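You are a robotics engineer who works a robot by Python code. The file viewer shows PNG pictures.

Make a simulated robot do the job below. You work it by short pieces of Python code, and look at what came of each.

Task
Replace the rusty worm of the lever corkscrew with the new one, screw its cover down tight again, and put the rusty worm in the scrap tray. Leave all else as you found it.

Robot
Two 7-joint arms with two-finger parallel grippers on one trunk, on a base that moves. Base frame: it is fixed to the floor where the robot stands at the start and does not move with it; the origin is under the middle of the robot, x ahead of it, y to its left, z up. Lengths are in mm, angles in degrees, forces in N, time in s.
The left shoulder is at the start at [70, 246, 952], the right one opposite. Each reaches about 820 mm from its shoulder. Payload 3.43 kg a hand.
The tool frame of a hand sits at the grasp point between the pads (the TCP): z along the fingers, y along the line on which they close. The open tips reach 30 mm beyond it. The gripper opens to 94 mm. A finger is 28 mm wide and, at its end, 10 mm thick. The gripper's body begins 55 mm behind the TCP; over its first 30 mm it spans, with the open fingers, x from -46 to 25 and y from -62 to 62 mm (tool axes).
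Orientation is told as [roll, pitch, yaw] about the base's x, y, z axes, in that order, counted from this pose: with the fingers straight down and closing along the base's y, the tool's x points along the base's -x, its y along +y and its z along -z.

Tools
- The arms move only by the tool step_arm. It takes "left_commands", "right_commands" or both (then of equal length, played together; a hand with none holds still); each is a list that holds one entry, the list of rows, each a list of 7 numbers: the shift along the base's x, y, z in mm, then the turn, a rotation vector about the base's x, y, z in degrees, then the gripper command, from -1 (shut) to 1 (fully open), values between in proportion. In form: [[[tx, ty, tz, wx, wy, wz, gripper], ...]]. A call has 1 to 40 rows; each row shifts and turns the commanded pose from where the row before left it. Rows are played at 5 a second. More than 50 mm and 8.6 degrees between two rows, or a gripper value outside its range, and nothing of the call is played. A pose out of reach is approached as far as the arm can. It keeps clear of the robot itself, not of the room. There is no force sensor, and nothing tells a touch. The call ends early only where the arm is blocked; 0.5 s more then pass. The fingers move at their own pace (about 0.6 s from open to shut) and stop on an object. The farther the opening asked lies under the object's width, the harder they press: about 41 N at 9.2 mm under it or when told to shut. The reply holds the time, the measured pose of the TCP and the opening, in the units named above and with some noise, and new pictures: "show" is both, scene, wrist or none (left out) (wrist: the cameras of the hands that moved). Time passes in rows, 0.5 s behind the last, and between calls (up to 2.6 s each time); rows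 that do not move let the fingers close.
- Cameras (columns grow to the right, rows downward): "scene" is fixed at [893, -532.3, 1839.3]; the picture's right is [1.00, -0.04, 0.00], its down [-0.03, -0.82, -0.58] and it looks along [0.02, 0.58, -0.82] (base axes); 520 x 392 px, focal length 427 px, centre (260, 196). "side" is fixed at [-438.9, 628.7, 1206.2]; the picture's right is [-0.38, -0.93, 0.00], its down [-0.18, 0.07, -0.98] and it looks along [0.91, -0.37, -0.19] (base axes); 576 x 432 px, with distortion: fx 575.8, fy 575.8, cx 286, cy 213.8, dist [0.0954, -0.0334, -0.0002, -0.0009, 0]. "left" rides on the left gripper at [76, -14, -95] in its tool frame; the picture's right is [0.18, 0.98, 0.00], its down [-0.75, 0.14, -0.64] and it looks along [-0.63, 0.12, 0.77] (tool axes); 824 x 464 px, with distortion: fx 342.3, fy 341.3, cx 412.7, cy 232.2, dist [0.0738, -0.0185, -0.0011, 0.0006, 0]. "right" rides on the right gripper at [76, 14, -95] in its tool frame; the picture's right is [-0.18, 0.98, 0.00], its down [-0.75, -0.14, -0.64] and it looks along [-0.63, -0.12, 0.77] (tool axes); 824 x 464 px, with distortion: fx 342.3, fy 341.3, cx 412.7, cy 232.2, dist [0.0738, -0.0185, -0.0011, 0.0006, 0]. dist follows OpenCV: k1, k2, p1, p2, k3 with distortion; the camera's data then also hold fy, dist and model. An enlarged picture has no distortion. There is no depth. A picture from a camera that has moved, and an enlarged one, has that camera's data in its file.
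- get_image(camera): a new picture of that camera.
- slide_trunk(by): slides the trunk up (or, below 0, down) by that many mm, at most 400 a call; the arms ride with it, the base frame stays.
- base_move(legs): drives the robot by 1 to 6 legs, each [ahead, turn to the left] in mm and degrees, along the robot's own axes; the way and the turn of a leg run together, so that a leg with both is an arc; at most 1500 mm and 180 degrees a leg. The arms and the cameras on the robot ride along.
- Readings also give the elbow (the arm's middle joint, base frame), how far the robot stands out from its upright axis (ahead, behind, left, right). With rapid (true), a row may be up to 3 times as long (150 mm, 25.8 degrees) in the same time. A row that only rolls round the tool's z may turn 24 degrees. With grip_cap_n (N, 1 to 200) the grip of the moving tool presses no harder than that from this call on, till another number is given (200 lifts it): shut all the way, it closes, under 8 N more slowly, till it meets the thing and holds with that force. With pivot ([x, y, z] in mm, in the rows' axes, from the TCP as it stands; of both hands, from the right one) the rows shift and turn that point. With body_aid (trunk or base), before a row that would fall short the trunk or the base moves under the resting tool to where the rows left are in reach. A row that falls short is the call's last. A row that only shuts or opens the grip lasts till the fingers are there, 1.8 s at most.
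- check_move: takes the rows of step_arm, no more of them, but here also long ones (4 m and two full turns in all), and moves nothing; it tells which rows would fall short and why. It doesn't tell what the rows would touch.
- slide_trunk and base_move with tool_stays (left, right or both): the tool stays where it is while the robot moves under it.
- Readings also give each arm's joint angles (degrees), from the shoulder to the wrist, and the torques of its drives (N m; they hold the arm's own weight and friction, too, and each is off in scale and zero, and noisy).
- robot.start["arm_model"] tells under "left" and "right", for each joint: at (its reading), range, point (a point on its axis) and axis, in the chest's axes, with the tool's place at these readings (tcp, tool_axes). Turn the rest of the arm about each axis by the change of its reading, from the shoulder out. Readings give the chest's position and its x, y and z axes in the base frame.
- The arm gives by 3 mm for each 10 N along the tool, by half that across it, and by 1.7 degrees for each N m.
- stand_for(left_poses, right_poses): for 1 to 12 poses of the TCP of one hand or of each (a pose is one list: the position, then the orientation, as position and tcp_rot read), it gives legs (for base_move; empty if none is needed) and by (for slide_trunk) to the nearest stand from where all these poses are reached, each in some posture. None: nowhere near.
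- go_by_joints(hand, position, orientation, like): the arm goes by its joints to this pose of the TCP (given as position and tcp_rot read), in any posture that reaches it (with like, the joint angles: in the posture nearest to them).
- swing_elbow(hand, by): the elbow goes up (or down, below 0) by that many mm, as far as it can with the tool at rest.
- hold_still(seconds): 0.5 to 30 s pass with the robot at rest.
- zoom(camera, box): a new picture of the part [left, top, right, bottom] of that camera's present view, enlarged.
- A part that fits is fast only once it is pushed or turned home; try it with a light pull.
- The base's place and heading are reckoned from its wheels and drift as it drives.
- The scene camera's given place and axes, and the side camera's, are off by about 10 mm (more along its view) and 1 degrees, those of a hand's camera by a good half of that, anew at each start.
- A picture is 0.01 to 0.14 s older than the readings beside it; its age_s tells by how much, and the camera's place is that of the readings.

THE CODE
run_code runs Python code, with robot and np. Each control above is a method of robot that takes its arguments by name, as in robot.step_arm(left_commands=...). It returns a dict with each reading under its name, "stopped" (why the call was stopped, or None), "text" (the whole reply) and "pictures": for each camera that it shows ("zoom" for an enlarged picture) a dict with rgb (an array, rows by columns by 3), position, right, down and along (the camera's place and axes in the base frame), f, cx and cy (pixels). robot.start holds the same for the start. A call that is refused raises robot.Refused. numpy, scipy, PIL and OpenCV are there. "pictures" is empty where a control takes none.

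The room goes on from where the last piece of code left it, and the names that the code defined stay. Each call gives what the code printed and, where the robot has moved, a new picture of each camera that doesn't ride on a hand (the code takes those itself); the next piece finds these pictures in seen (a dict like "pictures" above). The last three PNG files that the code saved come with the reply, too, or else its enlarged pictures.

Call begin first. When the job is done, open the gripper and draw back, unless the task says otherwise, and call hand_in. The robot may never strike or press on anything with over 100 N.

Request:
begin()

```text
The code runs in /workdir/runs/start0.
time_s: 0.0
left_position: [553.2, 196.4, 1148.7]
left_tcp_rot: [0.1, -0.1, 0.0]
left_opening: 94.2
left_joint angles: [143.1, -0.7, 15.1, 27.7, 57.8, -156.3, 75.6]
left_joint torques: [15.14, 1.03, -0.18, -6.29, -0.39, 0.19, 0.04]
left_elbow: [268.0, 234.9, 1164.9]
right_position: [543.2, -223.9, 1152.1]
right_tcp_rot: [0.0, 0.0, -0.1]
right_opening: 94.0
right_joint angles: [148.0, 1.6, 11.3, 35.0, 53.7, -149.9, 67.3]
right_joint torques: [14.12, 0.67, 0.4, -6.63, -0.07, 0.1, -0.17]
right_elbow: [248.5, -251.4, 1182.2]
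trunk travel left (down, up): [-532.0, 308.0]
robot x, y, heading: [-1.1, -1.0, -0.1]
stands out: [606.0, 272.0, 309.0, 309.0]
chest position: [1.1, 0.5, 951.7]
chest axes: [[1.0, 0.0, -0.0002], [0.0, 1.0, 0.0], [0.0002, 0.0, 1.0]]
at 0 s; pictures: scene, side
```

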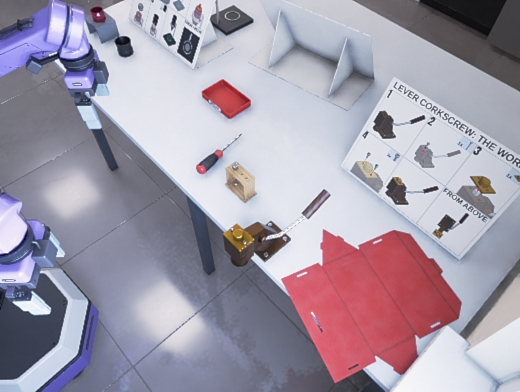

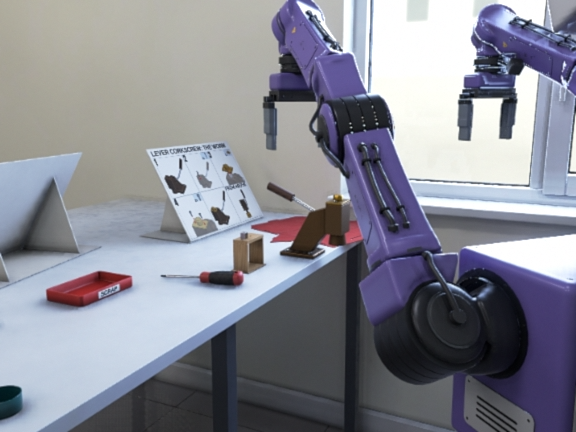

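```python
print(robot.start.keys())
from PIL import Image
def save(p,name):
    Image.fromarray(np.asarray(p['rgb']).astype(np.uint8)).save(name)
r=robot.zoom(camera='scene',box=[335,70,520,265]); print(r['text']); save(r['pictures']['zoom'],'a.png')
r=robot.zoom(camera='scene',box=[190,120,340,280]); save(r['pictures']['zoom'],'b.png')
r=robot.zoom(camera='side',box=[140,135,270,250]); save(r['pictures']['zoom'],'c.png')
print(robot.start['arm_model'])
```

```text
dict_keys(['stopped', 'text', 'time_s', 'left_position', 'left_tcp_rot', 'left_opening', 'left_joint angles', 'left_joint torques', 'left_elbow', 'right_position', 'right_tcp_rot', 'right_opening', 'right_joint angles', 'right_joint torques', 'right_elbow', 'trunk travel left (down, up)', 'robot x, y, heading', 'stands out', 'chest position', 'chest axes', 'pictures', 'arm_model'])
2.01 times; it has an f, cx and cy of its own
{'left': {'at': [143.09, -0.7, 15.05, 27.68, 57.76, -156.25, 75.56], 'range': [[-66.0, 170.0], [-23.0, 147.0], [-147.0, 147.0], [2.0, 144.0], [-164.0, 164.0], [-164.0, 164.0], [-172.0, 172.0]], 'point': [[69.8, 177.1, 0.1], [69.8, 246.3, 0.1], [122.0, 245.2, 69.5], [266.5, 235.1, 214.3], [349.8, 227.7, 287.5], [552.1, 197.8, 387.0], [552.2, 197.8, 332.0]], 'axis': [[0.0, -1.0, 0.0], [-0.7997, 0.0, 0.6005], [-0.6004, 0.0121, -0.7996], [0.2147, 0.9656, -0.1466], [-0.8896, 0.1314, -0.4375], [-0.8394, -0.216, 0.4987], [-0.0016, -0.0006, 1.0]], 'slides': [False, False, False, False, False, False, False], 'tcp': [552.4, 197.9, 197.0], 'tool_axes': [[-1.0, 0.0004, -0.0016], [0.0004, 1.0, 0.0006], [0.0016, 0.0006, -1.0]]}, 'right': {'at': [147.97, 1.61, 11.28, 34.99, 53.72, -149.86, 67.27], 'range': [[-66.0, 170.0], [-23.0, 147.0], [-147.0, 147.0], [2.0, 144.0], [-164.0, 164.0], [-164.0, 164.0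], [-172.0, 172.0]], 'point': [[69.8, -177.1, 0.1], [69.8, -246.3, 0.1], [115.9, -248.7, 73.7], [248.1, -248.6, 230.2], [334.5, -244.3, 299.8], [542.1, -224.1, 390.5], [542.1, -224.1, 335.5]], 'axis': [[0.0, -1.0, 0.0], [0.8478, 0.0, -0.5302], [0.53, -0.0281, 0.8475], [-0.1512, 0.9803, 0.1271], [0.9127, 0.0891, 0.3988], [0.799, -0.3346, -0.4996], [0.0006, -0.0002, -1.0]], 'slides': [False, False, False, False, False, False, False], 'tcp': [542.2, -224.1, 200.5], 'tool_axes': [[-1.0, 0.0, -0.0006], [0.0, 1.0, -0.0002], [0.0006, -0.0002, -1.0]]}}
at 0 s; pictures: a.png, b.png, c.png
```

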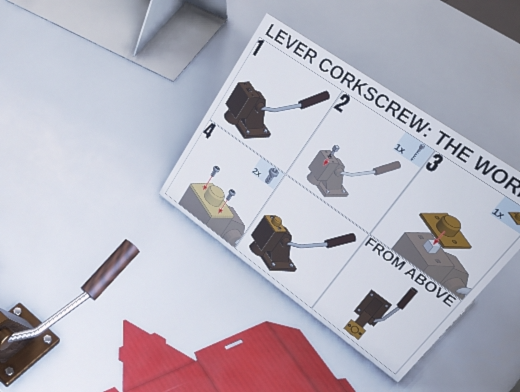

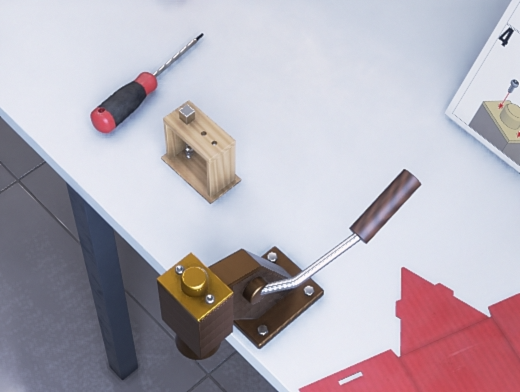

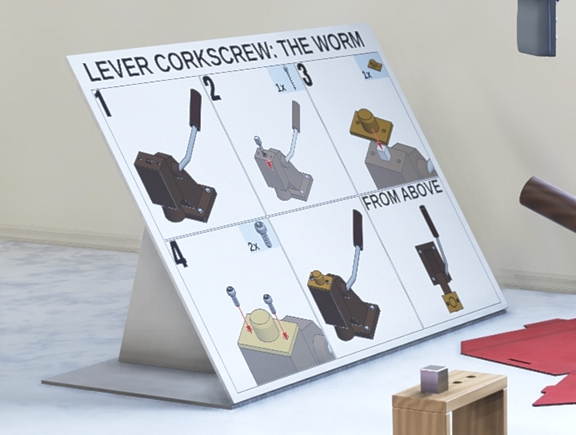

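```python
r=robot.zoom(camera='scene',box=[215,205,295,270]); print(r['text']); save(r['pictures']['zoom'],'a.png')
r=robot.zoom(camera='scene',box=[190,128,275,205]); save(r['pictures']['zoom'],'b.png')
r=robot.zoom(camera='side',box=[260,175,365,262]); save(r['pictures']['zoom'],'c.png')
for k,v in robot.start['pictures'].items(): print(k,{a:b for a,b in v.items() if a!='rgb'})
```

```text
6.03 times; it has an f, cx and cy of its own
scene {'position': array([ 893. , -532.3, 1839.3]), 'right': array([ 0.9991, -0.0419,  0.    ]), 'down': array([-0.0342, -0.8169, -0.5758]), 'along': array([ 0.0241,  0.5753, -0.8176]), 'f': 427.3, 'cx': 260.0, 'cy': 196.0, 'age_s': 0.034}
right {'position': array([ 466.4, -211.5, 1247.7]), 'right': array([0.1849, 0.9827, 0.0011]), 'down': array([ 0.7534, -0.1425,  0.6418]), 'along': array([ 0.6309, -0.1178, -0.7668]), 'f': 342.3, 'cx': 412.7, 'cy': 232.2, 'fy': 341.3, 'dist': array([ 0.0738, -0.0185, -0.0011,  0.0006,  0.    ]), 'model': 'radial', 'age_s': 0.016}
left {'position': array([ 476.3,  183.9, 1243.3]), 'right': array([-1.84e-01,  9.83e-01,  1.00e-04]), 'down': array([0.7535, 0.1409, 0.6422]), 'along': array([ 0.6313,  0.1182, -0.7664]), 'f': 342.3, 'cx': 412.7, 'cy': 232.2, 'fy': 341.3, 'dist': array([ 0.0738, -0.0185, -0.0011,  0.0006,  0.    ]), 'model': 'radial', 'age_s': 0.034}
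side {'position': array([-438.9,  628.7, 1206.2]), 'right': array([-0.3766, -0.9264,  0.    ]), 'down': array([-0.1803,  0.0733, -0.9809]), 'along': array([ 0.9087, -0.3694, -0.1947]), 'f': 575.8, 'cx': 286.0, 'cy': 213.8, 'fy': 575.8, 'dist': array([ 0.0954, -0.0334, -0.0002, -0.0009,  0.    ]), 'model': 'radial', 'age_s': 0.017}
at 0 s; pictures: a.png, b.png, c.png
```

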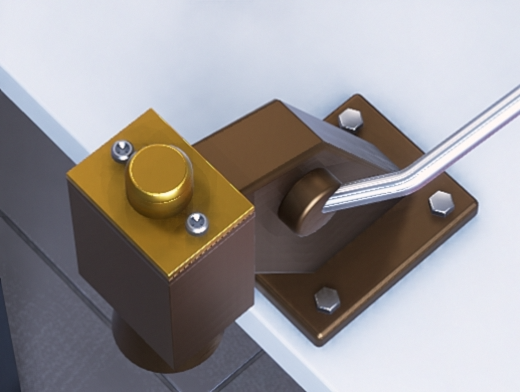

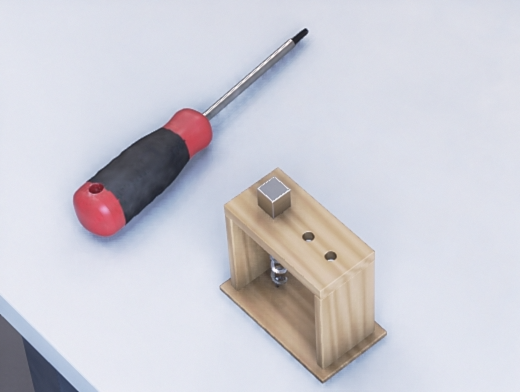

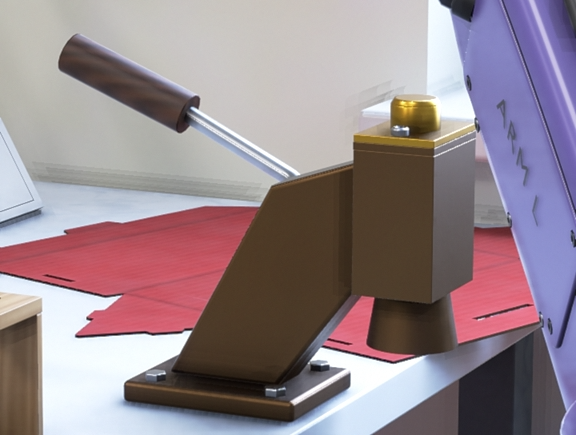

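```python
r=robot.zoom(camera='side',box=[155,215,275,300]); print(r['text']); save(r['pictures']['zoom'],'a.png')
r=robot.get_image(camera='left'); save(r['pictures']['left'],'b.png'); print({a:b for a,b in r['pictures']['left'].items() if a!='rgb'})
r=robot.get_image(camera='right'); save(r['pictures']['right'],'c.png'); print({a:b for a,b in r['pictures']['right'].items() if a!='rgb'})
```

```text
4.83 times; it has an f, cx and cy of its own
{'position': array([ 476.3,  183.9, 1243.3]), 'right': array([-1.84e-01,  9.83e-01,  1.00e-04]), 'down': array([0.7535, 0.1409, 0.6422]), 'along': array([ 0.6313,  0.1182, -0.7664]), 'f': 342.3, 'cx': 412.7, 'cy': 232.2, 'fy': 341.3, 'dist': array([ 0.0738, -0.0185, -0.0011,  0.0006,  0.    ]), 'model': 'radial', 'age_s': 0.034}
{'position': array([ 466.4, -211.5, 1247.7]), 'right': array([0.1849, 0.9827, 0.0011]), 'down': array([ 0.7534, -0.1425,  0.6418]), 'along': array([ 0.6309, -0.1178, -0.7668]), 'f': 342.3, 'cx': 412.7, 'cy': 232.2, 'fy': 341.3, 'dist': array([ 0.0738, -0.0185, -0.0011,  0.0006,  0.    ]), 'model': 'radial', 'age_s': 0.016}
at 0 s; pictures: a.png, b.png, c.png
```

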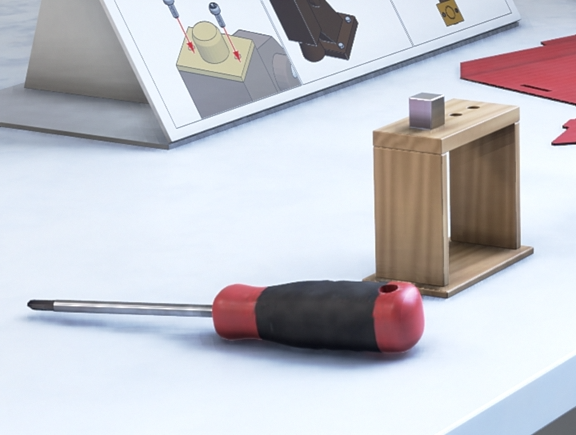

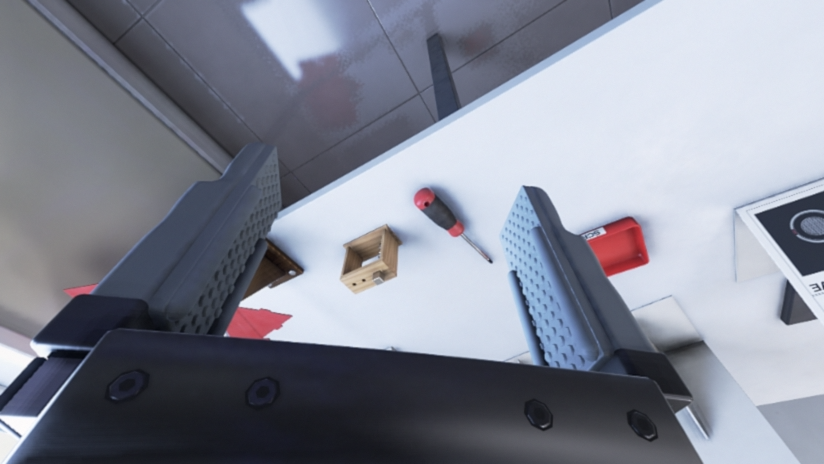

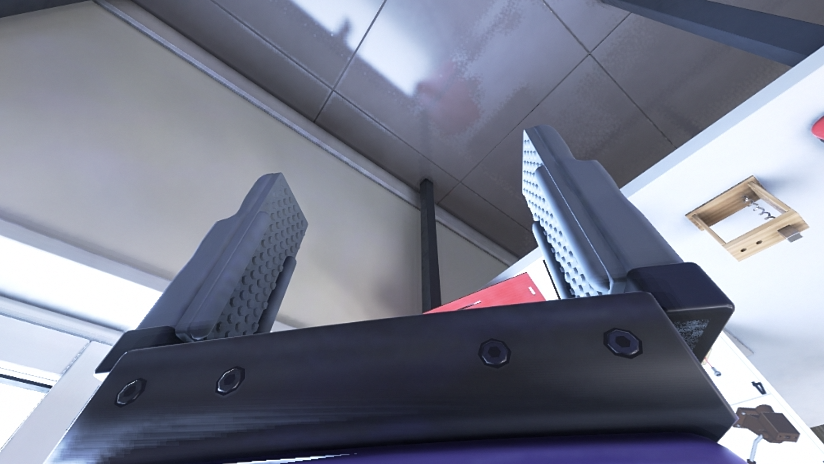

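```python
import cv2
from scipy.spatial.transform import Rotation as Rot
np.set_printoptions(precision=2,suppress=True,linewidth=160)
def ray(p,u,v):
    if 'dist' in p and p.get('dist') is not None:
        K=np.array([[p['f'],0,p['cx']],[0,p.get('fy',p['f']),p['cy']],[0,0,1]])
        x,y=cv2.undistortPoints(np.array([[[u,v]]],float),K,np.array(p['dist'],float))[0,0]
    else:
        x=(u-p['cx'])/p['f']; y=(v-p['cy'])/p.get('fy',p['f'])
    d=np.array(p['along'])+x*np.array(p['right'])+y*np.array(p['down'])
    return np.array(p['position'],float),d/np.linalg.norm(d)
def proj(p,X):
    X=np.asarray(X,float)-np.array(p['position'])
    c=np.array([X@p['right'],X@p['down'],X@p['along']])
    x,y=c[0]/c[2],c[1]/c[2]
    if p.get('dist') is not None:
        k1,k2,p1,p2,k3=p['dist']; r2=x*x+y*y; k=1+k1*r2+k2*r2*r2+k3*r2**3
        x,y=x*k+2*p1*x*y+p2*(r2+2*x*x), y*k+p1*(r2+2*y*y)+2*p2*x*y
    return np.array([p['f']*x+p['cx'],p.get('fy',p['f'])*y+p['cy']])
def tri(*obs):
    A=np.zeros((3,3));b=np.zeros(3);rs=[]
    for p,u,v in obs:
        o,d=ray(p,u,v);M=np.eye(3)-np.outer(d,d);A+=M;b+=M@o;rs.append((o,M))
    X=np.linalg.solve(A,b)
    return X,np.array([np.linalg.norm(M@(X-o)) for o,M in rs])
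def onz(p,u,v,z):
    o,d=ray(p,u,v); return o+d*(z-o[2])/d[2]
S=robot.start['pictures']
sc,sd,L0,R0=S['scene'],S['side'],S['left'],S['right']
print('tip',tri((sc,240,134),(sd,161,275),(L0,492,262)))
print('butt',tri((sc,200,171),(sd,243,278),(L0,421,190)))
print('worm head',tri((sc,235,165),(sd,244,234),(L0,379,281),(R0,797,236)))
print('knob',tri((sc,238.5,232),(sd,338,195)))
print('lever end',tri((sc,325,192),(sd,270,186)))
print('tray',tri((sc,227,99),(sd,89,283)))
for z in (850,):
    for uv in [(100,107),(185,197),(280,285),(370,380)]: print(onz(sc,*uv,z))
```

```text
tip (array([869.09, 412.59, 815.39]), array([18.62, 10.74, 13.12]))
butt (array([742.1 , 257.19, 825.34]), array([19.4 , 10.76, 11.61]))
worm head (array([853.85, 215.5 , 900.2 ]), array([18.02, 12.29, 11.69,  3.65]))
knob (array([859.35, -32.74, 971.47]), array([9.84, 9.84]))
lever end (array([1076.03,   70.91,  972.49]), array([10.63, 10.63]))
tray (array([824.03, 576.78, 827.62]), array([11.14, 11.14]))
[406.79 547.   850.  ]
[710.18 169.25 850.  ]
[ 960.26 -106.84  850.  ]
[1140.5  -334.78  850.  ]
at 0 s; pictures: none, as the robot has not moved
```

```python
r=robot.zoom(camera='scene',box=[330,240,520,392]); save(r['pictures']['zoom'],'a.png'); z1=r['pictures']['zoom']
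r=robot.zoom(camera='side',box=[300,100,576,330]); save(r['pictures']['zoom'],'b.png'); z2=r['pictures']['zoom']
r=robot.zoom(camera='scene',box=[0,0,260,196]); save(r['pictures']['zoom'],'c.png')
for uv in [(100,107),(185,197),(280,285),(370,380)]: print(onz(sc,*uv,812))
print('legs',onz(sc,208,272,0),onz(sc,113,168,0), onz(R0,432,310,0), onz(R0,427,183,0), onz(L0,434,37,0))
```

```text
[388.11 588.45 812.  ]
[703.15 196.19 812.  ]
[962.84 -90.5  812.  ]
[1150.   -327.19  812.  ]
legs [685.95 337.57   0.  ] [144.49 984.77   0.  ] [2098.99 -402.39    0.  ] [1236.51 -293.33    0.  ] [696.22 293.37   0.  ]
at 0 s; pictures: a.png, b.png, c.png
```

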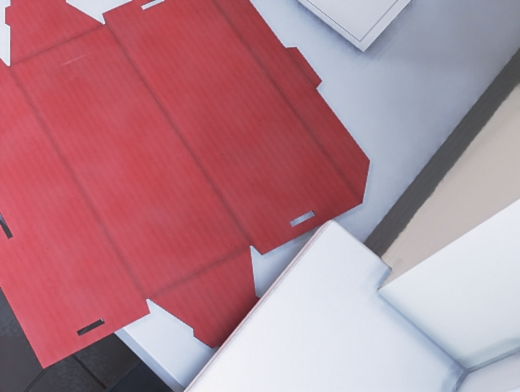

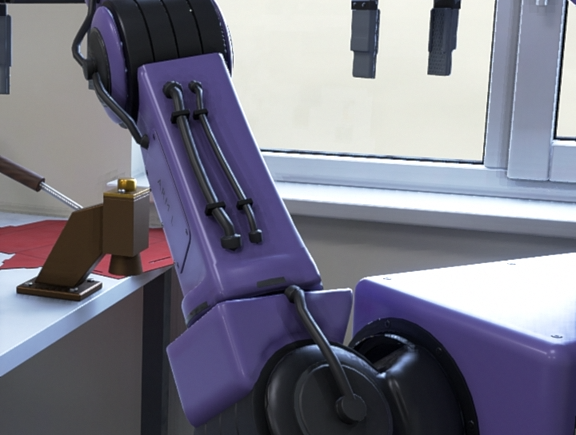

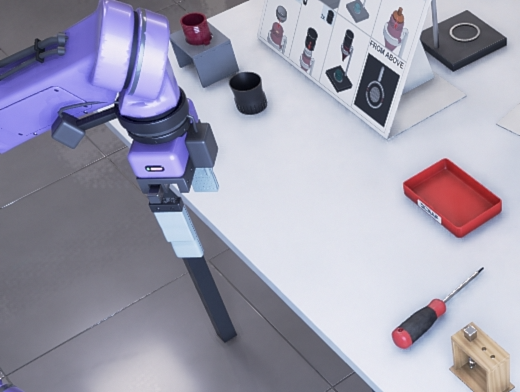

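```python
from scipy.optimize import least_squares
AM=robot.start['arm_model']
def fk(hand,q,full=False):
    m=AM[hand]; R=np.eye(3); t=np.zeros(3); pts=[]
    for i in range(7):
        a=np.array(m['axis'][i]);a=a/np.linalg.norm(a);p=np.array(m['point'][i])
        pts.append(R@p+t)
        Ri=Rot.from_rotvec(a*np.radians(q[i]-m['at'][i])).as_matrix()
        t=R@(p-Ri@p)+t; R=R@Ri
    P=R@np.array(m['tcp'])+t; O=R@np.array(m['tool_axes']).T
    return (P,O,pts) if full else (P,O)
R_DOWN=np.diag([-1.,1,-1])
def rpy2R(rpy): return Rot.from_euler('xyz',rpy,degrees=True).as_matrix()@R_DOWN
def R2rpy(R): return Rot.from_matrix(R@R_DOWN.T).as_euler('xyz',degrees=True)
def ik(hand,P,O,q0,w=0.02):
    rg=np.array(AM[hand]['range']); q0=np.clip(q0,rg[:,0]+1,rg[:,1]-1)
    def f(q):
        p,o=fk(hand,q)
        return np.r_[p-P,Rot.from_matrix(o@O.T).as_rotvec()*300,w*(q-q0)]
    s=least_squares(f,q0,bounds=(rg[:,0],rg[:,1]))
    return s.x,np.linalg.norm(s.fun[:6])
for hand in ('right',):
  for P in [(450,-200,-150),(450,-200,-50),(450,-200,50),(400,-200,-100),(600,0,-150),(600,0,-250),(550,100,-300)]:
    q,e=ik(hand,np.array(P),rpy2R([0,0,0]),np.array(AM[hand]['at']))
    print(P,q,round(e,1),fk(hand,q,True)[2][3])
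print(onz(sc,451,326,900),onz(sc,451,326,950))
```

```text
(450, -200, -150) [159.3   -0.85   7.29 115.51  10.87 -51.13  22.44] 0.0 [ 199.69 -238.22  260.49]
(450, -200, -50) [169.57   4.23   9.98 110.12  12.88 -71.12  32.13] 0.0 [ 150.92 -262.5   279.2 ]
(450, -200, 50) [170.    20.5   24.15  98.95   6.42 -96.87  55.44] 0.0 [ 144.33 -336.31  266.72]
(400, -200, -100) [170.    17.92  16.02 124.52  -8.28 -62.24  46.03] 0.0 [ 146.2  -327.6   268.98]
(600, 0, -150) [125.23 -23.    10.07  52.66  28.52 -82.47  46.58] 0.0 [ 302.73 -128.35  128.83]
(600, 0, -250) [113.93 -23.     9.85  51.76  19.53 -70.74  44.47] 0.0 [ 323.5  -128.45   80.65]
(550, 100, -300) [ 99.88 -23.    36.51  43.29 -16.02 -74.12  68.53] 0.0 [ 329.7  -116.87   21.11]
[1328.49 -240.85  900.  ] [1305.31 -256.37  950.  ]
at 0 s; pictures: none, as the robot has not moved
```

```python
ST={}
def upd(r):
    for k,v in r.items():
        if k not in('pictures','text'): ST[k]=v
    if r.get('stopped'): print('STOPPED',r['stopped'])
    return r
upd(robot.start)
r=upd(robot.slide_trunk(by=200)); print(r['text'])
rows=[[-20,0,-20,0,0,0,1]]*5
r=upd(robot.step_arm(left_commands=[rows],right_commands=[rows],show='none')); print(r['text'])
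r=upd(robot.base_move(legs=[[0,-23.4],[425,0],[0,63.4]])); print(r['text'])
```

```text
time_s: 2.7
left_position: [553.5, 198.9, 1348.6]
left_tcp_rot: [0.1, 0.0, 0.0]
left_opening: 94.2
left_joint angles: [143.1, -0.8, 14.5, 27.9, 57.9, -155.7, 75.0]
left_joint torques: [15.45, 0.41, -0.3, -5.82, -0.39, 0.16, -0.01]
left_elbow: [267.5, 233.7, 1364.6]
right_position: [542.8, -224.3, 1352.5]
right_tcp_rot: [-0.1, 0.0, -0.1]
right_opening: 94.0
right_joint angles: [147.9, 1.5, 10.9, 35.0, 53.8, -149.7, 67.0]
right_joint torques: [14.2, 0.47, 0.1, -6.45, -0.08, 0.09, -0.21]
right_elbow: [248.2, -247.1, 1379.4]
trunk travel left (down, up): [-732.0, 108.0]
robot x, y, heading: [-1.1, -1.0, -0.1]
stands out: [606.0, 272.0, 309.0, 309.0]
chest position: [-1.3, 0.4, 1152.2]
chest axes: [[1.0, 0.0, 0.0007], [0.0, 1.0, 0.0], [-0.0007, 0.0, 1.0]]
time_s: 5.0
left_position: [452.1, 198.0, 1249.0]
left_tcp_rot: [0.1, -0.1, 0.0]
left_opening: 94.2
left_joint angles: [169.7, 20.3, 27.2, 91.1, 11.6, -107.7, 60.1]
left_joint torques: [10.75, -0.55, 2.05, -6.61, -0.34, 0.08, 0.0]
left_elbow: [144.7, 334.4, 1418.7]
right_position: [442.1, -222.3, 1251.6]
right_tcp_rot: [0.0, 0.0, -0.1]
right_opening: 94.0
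right_joint angles: [169.6, 28.2, 30.8, 93.4, 7.1, -112.0, 65.2]
right_joint torques: [9.03, -2.49, 4.19, -6.67, -0.08, 0.15, -0.17]
right_elbow: [140.0, -371.7, 1405.0]
left joints allow a turn about the tool's z of: [300.0, -110.0]
right joints allow a turn about the tool's z of: [100.0, -300.0]
trunk travel left (down, up): [-732.0, 108.0]
robot x, y, heading: [-1.1, -1.0, -0.1]
stands out: [511.0, 272.0, 408.0, 447.0]
chest position: [-0.4, 0.1, 1151.4]
chest axes: [[1.0, 0.0, -0.0002], [0.0, 1.0, 0.0001], [0.0002, -0.0001, 1.0]]
time_s: 11.7
left_position: [601.4, 284.2, 1249.2]
left_tcp_rot: [0.1, 0.0, 40.1]
left_opening: 94.2
left_joint angles: [169.8, 20.3, 27.0, 91.2, 11.7, -107.6, 60.0]
left_joint torques: [9.64, -1.43, 2.83, -7.21, -0.27, 0.08, 0.05]
left_elbow: [281.1, 189.3, 1416.0]
right_position: [866.1, -45.2, 1251.5]
right_tcp_rot: [0.0, 0.0, 40.1]
right_opening: 94.0
right_joint angles: [169.7, 28.1, 30.7, 93.4, 7.2, -111.9, 65.1]
right_joint torques: [9.64, -1.68, 3.99, -6.47, -0.05, 0.11, -0.17]
right_elbow: [729.2, -349.4, 1407.0]
trunk travel left (down, up): [-732.0, 108.0]
robot x, y, heading: [377.3, -159.2, 40.0]
stands out: [511.0, 272.0, 407.0, 447.0]
chest position: [383.9, -157.9, 1151.2]
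chest axes: [[0.7648, 0.6442, -0.0001], [-0.6442, 0.7648, 0.0004], [0.0003, -0.0003, 1.0]]
at 12 s; pictures: scene, side
```

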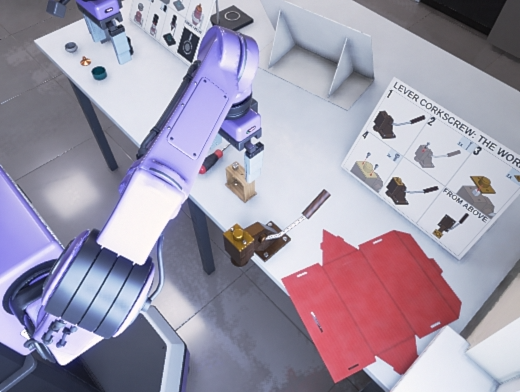

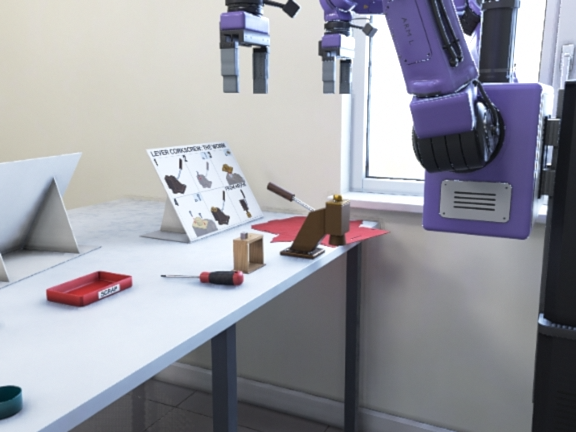

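```python
TH=40.0
RWB=Rot.from_euler('z',TH,degrees=True).as_matrix()   # W->B
def b2w(v): return RWB.T@np.asarray(v,float)
def w2b(v): return RWB@np.asarray(v,float)
def picW(p):
    q=dict(p)
    for k in('position','right','down','along'): q[k]=b2w(p[k])
    return q
def pose(hand):
    return b2w(ST[hand+'_position']), RWB.T@rpy2R(ST[hand+'_tcp_rot'])
GR={'left':1.0,'right':1.0}
def stat(hand):
    P,R=pose(hand); print(hand,'P',P,'rpy',R2rpy(R),'open',ST[hand+'_opening'],'q',np.array(ST[hand+'_joint angles']),'tq',np.array(ST[hand+'_joint torques']))
def rowsW(dp,rv,n,g):
    return [list(map(float,np.r_[w2b(dp)/n,w2b(rv)/n,g]))]*n
def play(hand,rows,**kw):
    r=None
    for i in range(0,len(rows),40):
        r=upd(robot.step_arm(**{hand+'_commands':[rows[i:i+40]]},show='none',**kw))
        if r.get('stopped'): print(r['text']); break
    return r
def rel(hand,dp=(0,0,0),rv=(0,0,0),g=None,step=25,rstep=6,n=None,tail=0,**kw):
    if g is not None: GR[hand]=g
    dp=np.array(dp,float);rv=np.array(rv,float)
    if n is None: n=max(1,int(np.ceil(max(np.linalg.norm(dp)/step,np.linalg.norm(rv)/rstep))))
    return play(hand,rowsW(dp,rv,n,GR[hand])+[[0,0,0,0,0,0,GR[hand]]]*tail,**kw)
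def goto(hand,P=None,R=None,g=None,step=25,rstep=6,fix=0,**kw):
    r=None
    for i in range(fix+1):
        P0,R0=pose(hand)
        if P is None: P=P0
        if R is None: R=R0
        R=np.array(R,float)
        if R.shape==(3,): R=rpy2R(R)
        r=rel(hand,np.array(P,float)-P0,Rot.from_matrix(R@R0.T).as_rotvec(degrees=True),g,step,rstep,tail=1,**kw)
        if r.get('stopped'): break
    return r
def chk(hand,P,R):
    P0,R0=pose(hand); R=np.array(R,float)
    if R.shape==(3,): R=rpy2R(R)
    rows=rowsW(np.array(P,float)-P0,Rot.from_matrix(R@R0.T).as_rotvec(degrees=True),1,GR[hand])
    print(robot.check_move(**{hand+'_commands':[rows]})['text'])
def img(cam,name=None):
    r=robot.get_image(camera=cam); p=picW(r['pictures'][cam])
    if name: save(p,name)
    return p
def zoom(cam,box,name=None):
    r=robot.zoom(camera=cam,box=[int(round(b)) for b in box]); p=picW(r['pictures']['zoom'])
    if name: save(p,name)
    return p
stat('left');stat('right')
pl=img('left','a.png');pr=img('right','b.png')
r=robot.get_image(camera='left');print(r.keys(),r['text'])
```

```text
left P [ 643.38 -168.86 1249.2 ] rpy [0.1 0.  0.1] open 94.2 q [ 169.8   20.3   27.    91.2   11.7 -107.6   60. ] tq [ 9.64 -1.43  2.83 -7.21 -0.27  0.08  0.05]
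right P [ 634.42 -591.34 1251.5 ] rpy [0.  0.  0.1] open 94.0 q [ 169.7   28.1   30.7   93.4    7.2 -111.9   65.1] tq [ 9.64 -1.68  3.99 -6.47 -0.05  0.11 -0.17]
dict_keys(['stopped', 'text', 'taken', 'pictures']) taken
at 12 s; pictures: a.png, b.png
```

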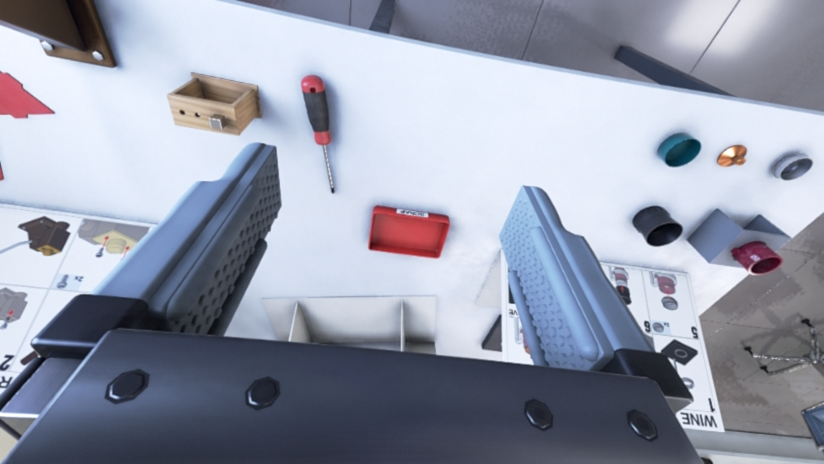

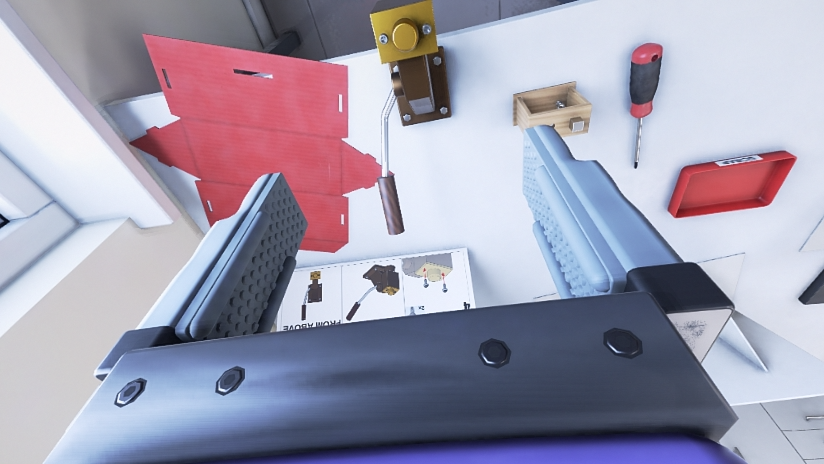

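```python
zr1=zoom('right',[340,0,477,77],'a.png')
zr2=zoom('right',[490,35,730,175],'b.png')
zl2=zoom('left',[150,65,390,200],'c.png')
for p in (zr1,zr2,zl2): print(p['rgb'].shape,{a:b for a,b in p.items() if a!='rgb'})
```

```text
(460, 824, 3) {'position': array([ 558.03, -575.81, 1346.9 ]), 'right': array([0.18, 0.98, 0.  ]), 'down': array([ 0.75, -0.14,  0.64]), 'along': array([ 0.63, -0.12, -0.77]), 'f': 2093.9, 'cx': 437.4, 'cy': 1388.6, 'age_s': 0.032}
(460, 824, 3) {'position': array([ 558.03, -575.81, 1346.9 ]), 'right': array([0.18, 0.98, 0.  ]), 'down': array([ 0.75, -0.14,  0.64]), 'along': array([ 0.63, -0.12, -0.77]), 'f': 1138.6, 'cx': -216.3, 'cy': 640.7, 'age_s': 0.032}
(460, 824, 3) {'position': array([ 566.89, -183.01, 1342.5 ]), 'right': array([-0.18,  0.98,  0.  ]), 'down': array([0.75, 0.14, 0.64]), 'along': array([ 0.63,  0.12, -0.77]), 'f': 1177.0, 'cx': 887.1, 'cy': 566.6, 'age_s': 0.018}
at 12 s; pictures: a.png, b.png, c.png
```

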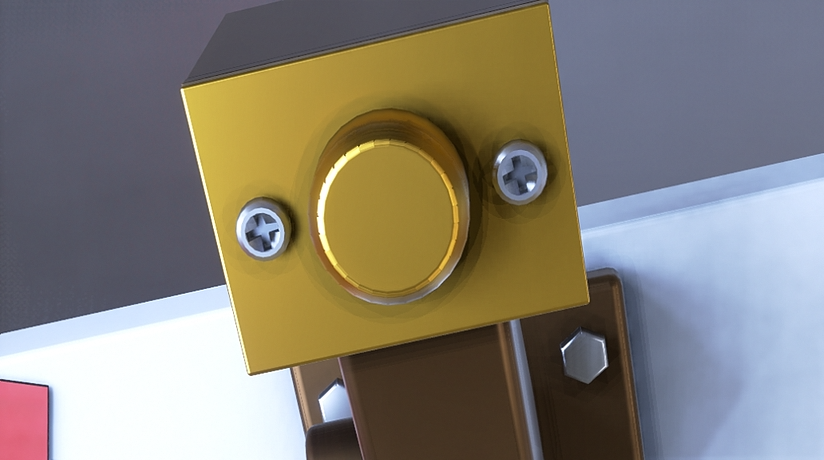

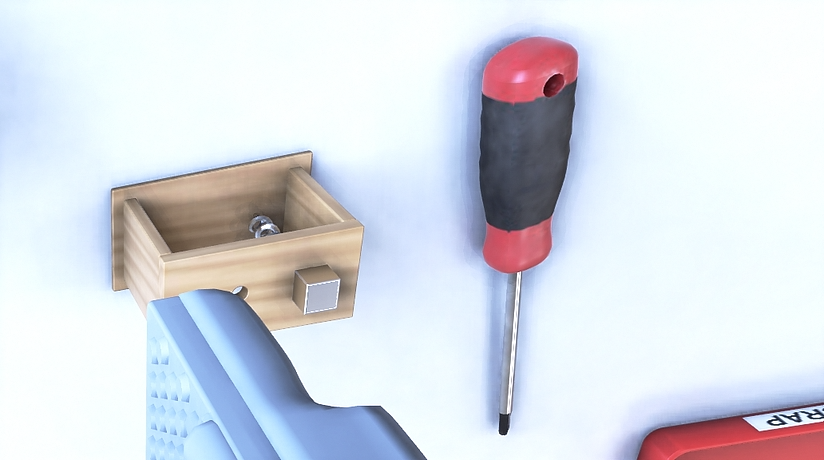

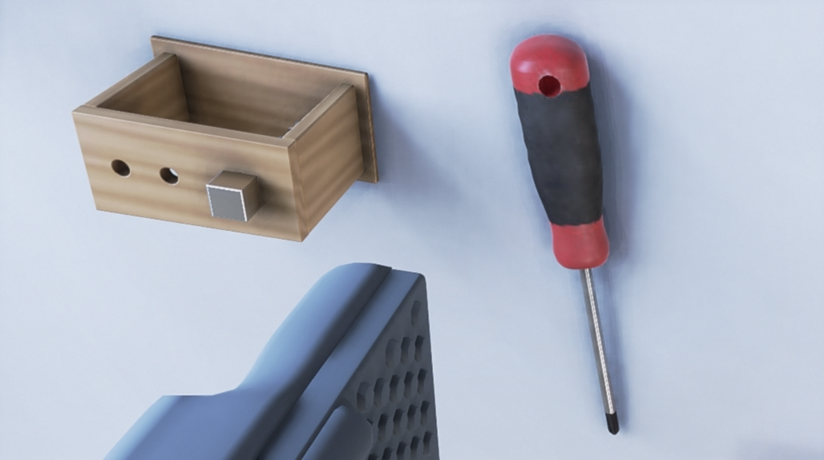

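```python
print('tip',tri((zr2,503,434),(zl2,614,433)))
print('shaft start',tri((zr2,514,272),(zl2,585,268)))
print('hole',tri((zr2,554,85),(zl2,549,85)))
print('stand top near-left',tri((zr2,363,226),(zl2,288,147)))
print('stand top far-left',tri((zr2,353,316),(zl2,301,241)))
print('stand top near-right',tri((zr2,162,261),(zl2,72,110)))
print('stand base near-left',tri((zr2,311,152),(zl2,368,74)))
print('stand base near-right',tri((zr2,111,190),(zl2,151,38)))
print('worm top',tri((zr2,322,296),(zl2,226,203)))
print('tray',tri((pr,683,167),(pl,372,207)),tri((pr,795,152),(pl,449,216)),tri((pr,670,216),(pl,370,249)),tri((pr,770,205),(pl,440,257)))
for uv in [(182,89),(547,3),(589,303),(248,375),(262,232),(521,174),(388,215)]: print(onz(zr1,*uv,965))
```

```text
tip (array([ 926.78, -259.69,  822.16]), array([4.34, 4.34]))
shaft start (array([ 833.17, -276.04,  826.34]), array([4.19, 4.19]))
hole (array([ 743.44, -288.78,  846.03]), array([4.75, 4.75]))
stand top near-left (array([ 768.71, -377.2 ,  891.41]), array([4.76, 4.76]))
stand top far-left (array([ 806.89, -376.59,  892.73]), array([4.69, 4.69]))
stand top near-right (array([ 769.45, -455.8 ,  889.89]), array([5.02, 5.02]))
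stand base near-left (array([ 764.09, -371.92,  815.54]), array([4.9, 4.9]))
stand base near-right (array([ 764.98, -460.35,  815.92]), array([5.46, 5.46]))
worm top (array([ 788.06, -396.39,  907.29]), array([4.83, 4.83]))
tray (array([ 938.39, -187.7 ,  826.96]), array([6.07, 6.07])) (array([928.33, -46.29, 840.46]), array([1.65, 1.65])) (array([1042.29, -180.22,  829.17]), array([5.86, 5.86])) (array([1030.55,  -38.71,  842.82]), array([2.25, 2.25]))
[ 604.51 -624.86  965.  ]
[ 603.86 -566.99  965.  ]
[ 646.46 -566.45  965.  ]
[ 646.81 -624.73  965.  ]
[ 626.24 -617.29  965.  ]
[ 625.82 -574.56  965.  ]
[ 627.61 -596.65  965.  ]
at 12 s; pictures: none, as the robot has not moved
```

```python
C0=b2w(ST['chest position']); print(C0)
def best(hand,P,rpy,C,tries=6):
    rg=np.array(AM[hand]['range']); out=[]
    rng=np.random.default_rng(0)
    for i in range(tries):
        q0=np.array([130,10,10,70,0,-90,0.])+rng.normal(size=7)*np.array([20,15,40,20,40,20,90])*(i>0)
        q,e=ik(hand,np.array(P)-C,rpy2R(rpy),q0,w=0.005)
        out.append((round(e,0),-min((q-rg[:,0]).min(),(rg[:,1]-q).min()),q))
    out.sort(key=lambda a:a[:2]); return out[0]
for dC in [(0,0,0),(40,-80,50)]:
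    C=C0+np.array(dC); print('C',C)
    for nm,hand,P,rpy in [('cover','left',(625,-595,995),(0,0,-90)),('cover','left',(625,-595,995),(0,0,0)),('cover hi','left',(625,-595,1090),(0,0,-90)),
        ('stand','left',(788,-396,925),(0,0,0)),('stand','left',(788,-440,925),(0,0,-90)),('tray','left',(985,-115,870),(0,-50,0)),('drv','left',(800,-280,840),(0,0,0)),
        ('screw','right',(625,-595,1150),(0,0,0)),('drv','right',(800,-280,840),(0,0,0)),('stand','right',(788,-396,925),(0,0,0))]:
        print(nm,hand,rpy,best(hand,P,rpy,C))
```

```text
[ 192.59 -367.72 1151.2 ]
C [ 192.59 -367.72 1151.2 ]
cover left (0, 0, -90) (np.float64(12.0), np.float64(-2.888096872766255e-09), array([  95.34,  -23.  ,   89.98,   53.92,  -49.66, -109.39,   22.21]))
cover left (0, 0, 0) (np.float64(13.0), np.float64(-4.0804479795042425e-09), array([  95.34,  -23.  ,   89.98,   53.91,  -49.66, -109.39,  112.2 ]))
cover hi left (0, 0, -90) (np.float64(18.0), np.float64(-6.337948832424445e-09), array([ 109.65,  -23.  ,   89.98,   50.75,  -33.32, -114.57,   22.54]))
stand left (0, 0, 0) (np.float64(0.0), np.float64(-0.256379629728972), array([114.21, -22.74,  16.51,  48.23,  14.45, -75.83,  51.47]))
stand left (0, 0, -90) (np.float64(0.0), np.float64(-1.8924619092595236), array([102.03, -21.11,  38.38,  32.63, 119.4 ,  88.12, 103.99]))
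tray left (0, -50, 0) (np.float64(0.0), np.float64(-26.47556111729144), array([ 98.85,   3.48,   6.2 ,  45.53, -34.04,  -4.78,  29.66]))
drv left (0, 0, 0) (np.float64(0.0), np.float64(-10.686773051400777), array([109.62, -12.31,  10.69,  58.69,   8.19, -59.43,  35.98]))
screw right (0, 0, 0) (np.float64(0.0), np.float64(-6.874904284566213), array([163.13,  40.67,  34.47, 109.77, -13.07, -98.57,  69.25]))
drv right (0, 0, 0) (np.float64(15.0), np.float64(-2.7279014602754614e-09), array([ 77.28, -23.  ,  89.38,  15.21, -69.42, -93.69,  67.03]))
stand right (0, 0, 0) (np.float64(0.0), np.float64(-5.891592169068499), array([120.03, -17.11,  15.17,  60.18,  13.25, -68.87,  44.1 ]))
C [ 232.59 -447.72 1201.2 ]
cover left (0, 0, -90) (np.float64(0.0), np.float64(-1.0964311205013466), array([131.04, -21.9 ,  51.18,  82.5 , 130.48,  64.04, 142.4 ]))
cover left (0, 0, 0) (np.float64(0.0), np.float64(-1.58268420591412e-09), array([132.49, -23.  ,  49.96,  82.5 , -12.18, -63.1 ,  85.22]))
cover hi left (0, 0, -90) (np.float64(0.0), np.float64(-5.587074728363113), array([140.  , -17.41,  56.37,  80.66, 131.61,  76.84, 134.98]))
stand left (0, 0, 0) (np.float64(0.0), np.float64(-11.463041868305199), array([121.3 , -11.54,  19.69,  75.59,  -0.73, -54.43,  44.97]))
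stand left (0, 0, -90) (np.float64(0.0), np.float64(-15.99114579408361), array([113.71,  -7.01,  34.26,  69.22, 126.89,  62.9 , 117.57]))
tray left (0, -50, 0) (np.float64(0.0), np.float64(-44.707437453093306), array([ 95.73,  21.71,  22.73,  54.26,  23.65,   6.02, -57.54]))
drv left (0, 0, 0) (np.float64(0.0), np.float64(-23.935569606798094), array([110.44,   0.94,  14.3 ,  74.94, -10.92, -44.54,  33.79]))
screw right (0, 0, 0) (np.float64(0.0), np.float64(-9.30558836709585), array([160.69,  32.48,  39.22, 120.16, -16.07, -82.78,  74.92]))
drv right (0, 0, 0) (np.float64(42.0), np.float64(-1.4732304265407947e-08), array([ 70.63, -23.  ,  89.92,  27.17, -79.84, -87.48,  77.48]))
stand right (0, 0, 0) (np.float64(0.0), np.float64(-3.552713678800501e-15), array([113.5 , -23.  ,  22.64,  57.43,   3.  , -65.08,  55.82]))
at 12 s; pictures: none, as the robot has not moved
```

```python
r=upd(robot.slide_trunk(by=50))
r=upd(robot.base_move(legs=[[0,45],[-200,0],[0,-45],[181,0]])); print(r['text'])
print(b2w(ST['chest position'])); stat('left');stat('right')
pl=img('left','a.png');pr=img('right','b.png')
```

```text
time_s: 20.5
left_position: [716.1, 203.8, 1300.0]
left_tcp_rot: [0.0, 0.0, 40.3]
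left_opening: 94.2
left_joint angles: [169.8, 20.2, 27.1, 91.2, 11.7, -107.7, 60.1]
left_joint torques: [10.08, -1.22, 2.47, -7.15, -0.37, 0.19, 0.13]
left_elbow: [398.4, 110.9, 1470.7]
right_position: [979.7, -124.1, 1301.8]
right_tcp_rot: [0.1, -0.1, 40.2]
right_opening: 94.0
right_joint angles: [169.8, 28.1, 30.6, 93.5, 7.2, -111.9, 65.0]
right_joint torques: [9.88, -2.31, 3.89, -6.51, -0.17, 0.16, -0.14]
right_elbow: [848.7, -426.7, 1454.5]
trunk travel left (down, up): [-782.0, 58.0]
robot x, y, heading: [499.5, -239.7, 40.4]
stands out: [509.0, 272.0, 408.0, 447.0]
chest position: [499.1, -240.5, 1202.7]
chest axes: [[0.7628, 0.6466, 0.0012], [-0.6466, 0.7628, 0.0], [-0.0009, -0.0008, 1.0]]
[ 227.74 -505.05 1202.7 ]
left P [ 679.56 -304.18 1300.  ] rpy [0.  0.  0.3] open 94.2 q [ 169.8   20.2   27.1   91.2   11.7 -107.7   60.1] tq [10.08 -1.22  2.47 -7.15 -0.37  0.19  0.13]
right P [ 670.72 -724.81 1301.8 ] rpy [ 0.1 -0.1  0.2] open 94.0 q [ 169.8   28.1   30.6   93.5    7.2 -111.9   65. ] tq [ 9.88 -2.31  3.89 -6.51 -0.17  0.16 -0.14]
at 21 s; pictures: scene, side, a.png, b.png
```

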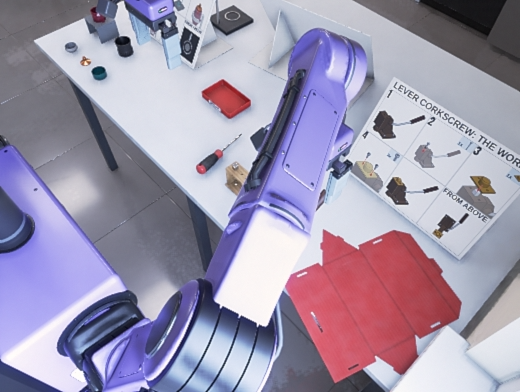

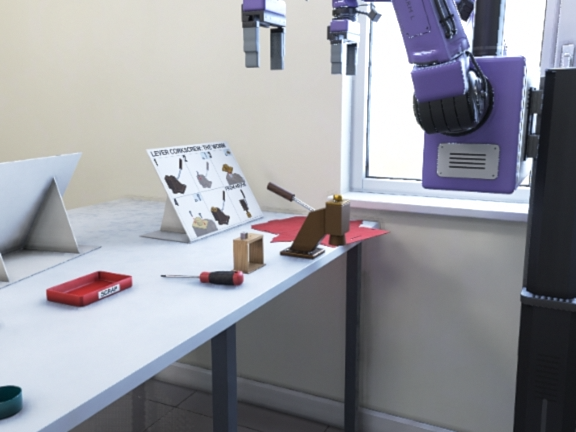

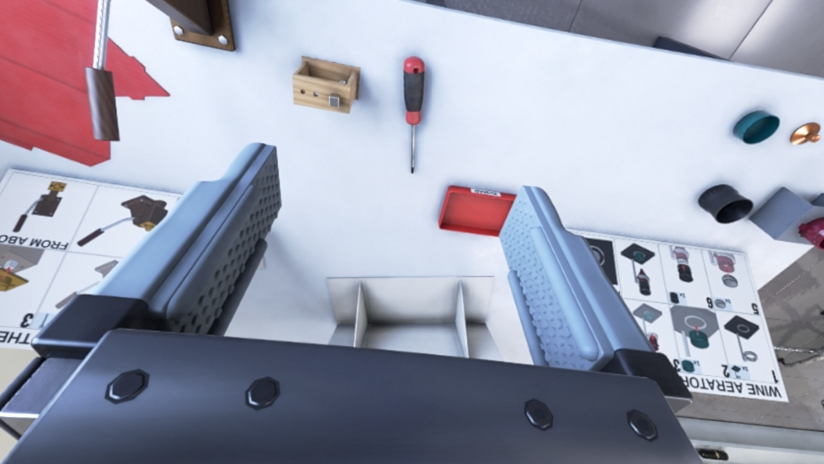

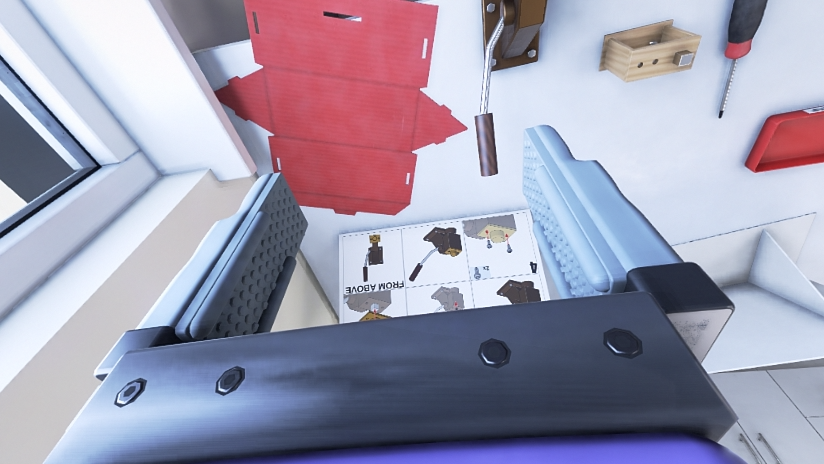

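```python
L=[]
for i in range(8):
    upd(robot.hold_still(seconds=0.5)); p=img('right')
    P,R=pose('right')
    L.append(np.r_[P,R2rpy(R),b2w(ST['chest position']),ST['right_joint torques'][6],R.T@(p['position']-P),p['along']*100])
print(np.array(L))
z=zoom('scene',[338,72,520,262]); 
z=zoom('side',[145,138,265,245],'a.png')
z=zoom('right',[330,200,560,330]); Image.fromarray(z['rgb'][::-1,::-1]).save('b.png')
```

```text
[[ 672.27 -726.23 1302.6     0.1    -0.1     0.2   230.02 -505.13 1201.2    -0.16   76.67   13.51  -94.51   63.25  -11.54  -76.59]
 [ 672.69 -726.19 1302.5     0.1     0.      0.2   230.38 -505.17 1201.2    -0.17   76.76   13.45  -94.28   63.22  -11.55  -76.61]
 [ 672.76 -726.12 1302.4     0.1     0.      0.2   230.44 -505.1  1201.2    -0.14   76.76   13.45  -94.38   63.22  -11.55  -76.61]
 [ 672.69 -726.19 1302.5     0.1     0.      0.2   230.38 -505.17 1201.2    -0.17   76.76   13.45  -94.28   63.23  -11.55  -76.61]
 [ 672.61 -726.13 1302.5     0.1     0.      0.2   230.3  -505.11 1201.2    -0.17   76.76   13.45  -94.28   63.23  -11.55  -76.6 ]
 [ 672.61 -726.13 1302.5     0.1     0.      0.2   230.3  -505.11 1201.2    -0.17   76.76   13.45  -94.28   63.23  -11.55  -76.6 ]
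 [ 672.61 -726.13 1302.5     0.1     0.      0.2   230.3  -505.11 1201.2    -0.14   76.76   13.45  -94.28   63.23  -11.55  -76.6 ]
 [ 672.61 -726.13 1302.5     0.1     0.      0.2   230.3  -505.11 1201.2    -0.2    76.76   13.45  -94.28   63.23  -11.55  -76.61]]
at 25 s; pictures: scene, side, a.png, b.png
```

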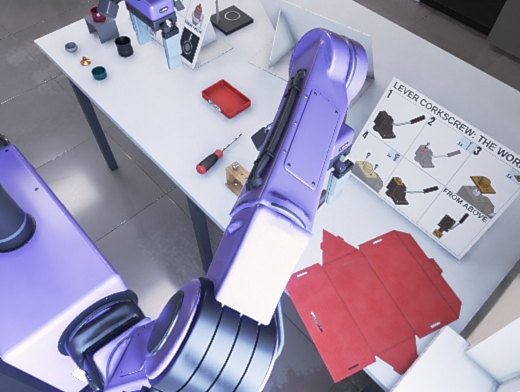

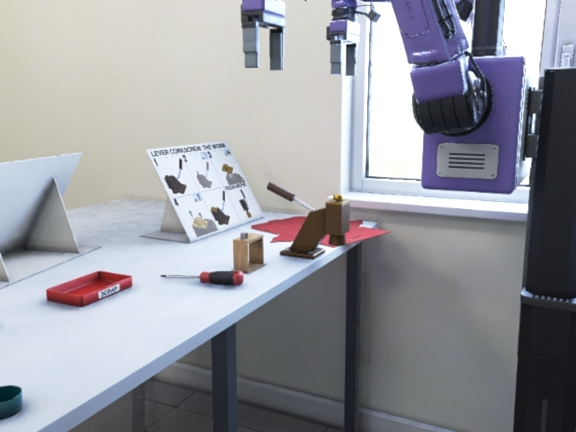

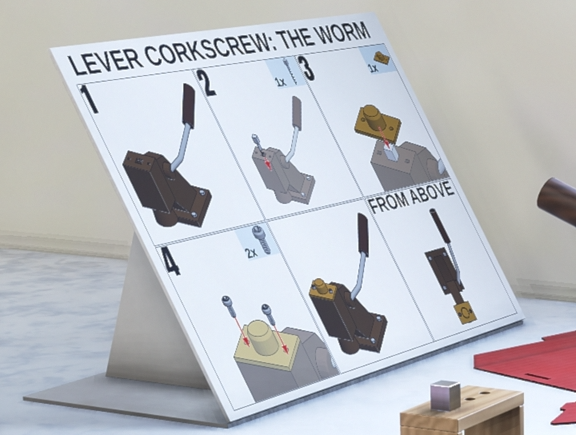

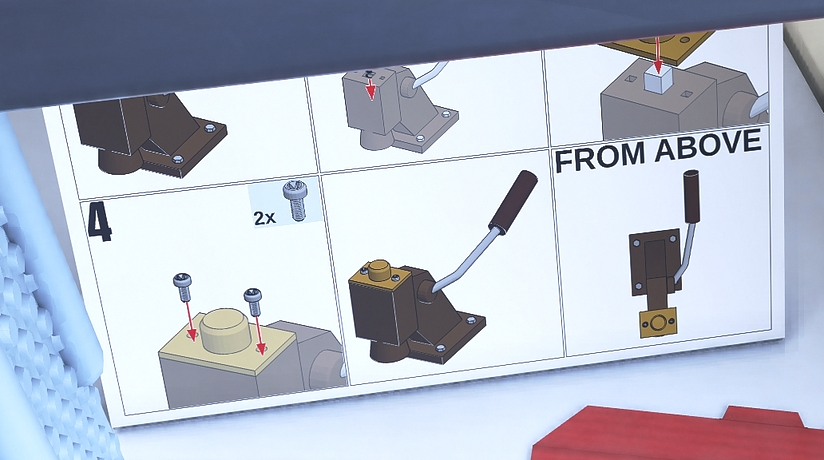

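```python
def look(cam,X,mag=4,name=None):
    p=img(cam); u,v=proj(p,X); H,W=p['rgb'].shape[:2]
    w,h=W/mag,H/mag
    l=min(max(u-w/2,0),W-w); t=min(max(v-h/2,0),H-h)
    z=zoom(cam,[l,t,l+w,t+h],name); z['cam']=cam
    return z
COV=np.array([625,-597,965.])
V=[]
goto('right',(640,-620,1200),(0,0,0)); stat('right')
goto('right',(625,-597,1090),(0,0,0)); stat('right')
V.append(look('right',COV,3.5,'a.png'))
img('right','b.png')
print(ST.keys()); print({k:v for k,v in ST.items() if 'allow' in k})
```

```text
right P [ 640.08 -621.16 1199.4 ] rpy [ 0.1 -0.1  0.2] open 94.0 q [153.4  31.7  51.9 109.7 -11.6 -96.3  84.2] tq [ 9.78  0.56  5.34 -5.71 -0.1   0.14 -0.2 ]
right P [ 625.57 -594.89 1090.7 ] rpy [-0.3 -0.  -0.2] open 94.0 q [144.2  27.8  49.4 119.2 -28.5 -76.2  86.4] tq [10.38  1.66  5.12 -4.97 -0.09  0.05 -0.18]
dict_keys(['stopped', 'time_s', 'left_position', 'left_tcp_rot', 'left_opening', 'left_joint angles', 'left_joint torques', 'left_elbow', 'right_position', 'right_tcp_rot', 'right_opening', 'right_joint angles', 'right_joint torques', 'right_elbow', 'trunk travel left (down, up)', 'robot x, y, heading', 'stands out', 'chest position', 'chest axes', 'arm_model', "left joints allow a turn about the tool's z of", "right joints allow a turn about the tool's z of"])
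{"left joints allow a turn about the tool's z of": [300.0, -110.0], "right joints allow a turn about the tool's z of": [130.0, -320.0]}
at 29 s; pictures: scene, side, a.png, b.png
```

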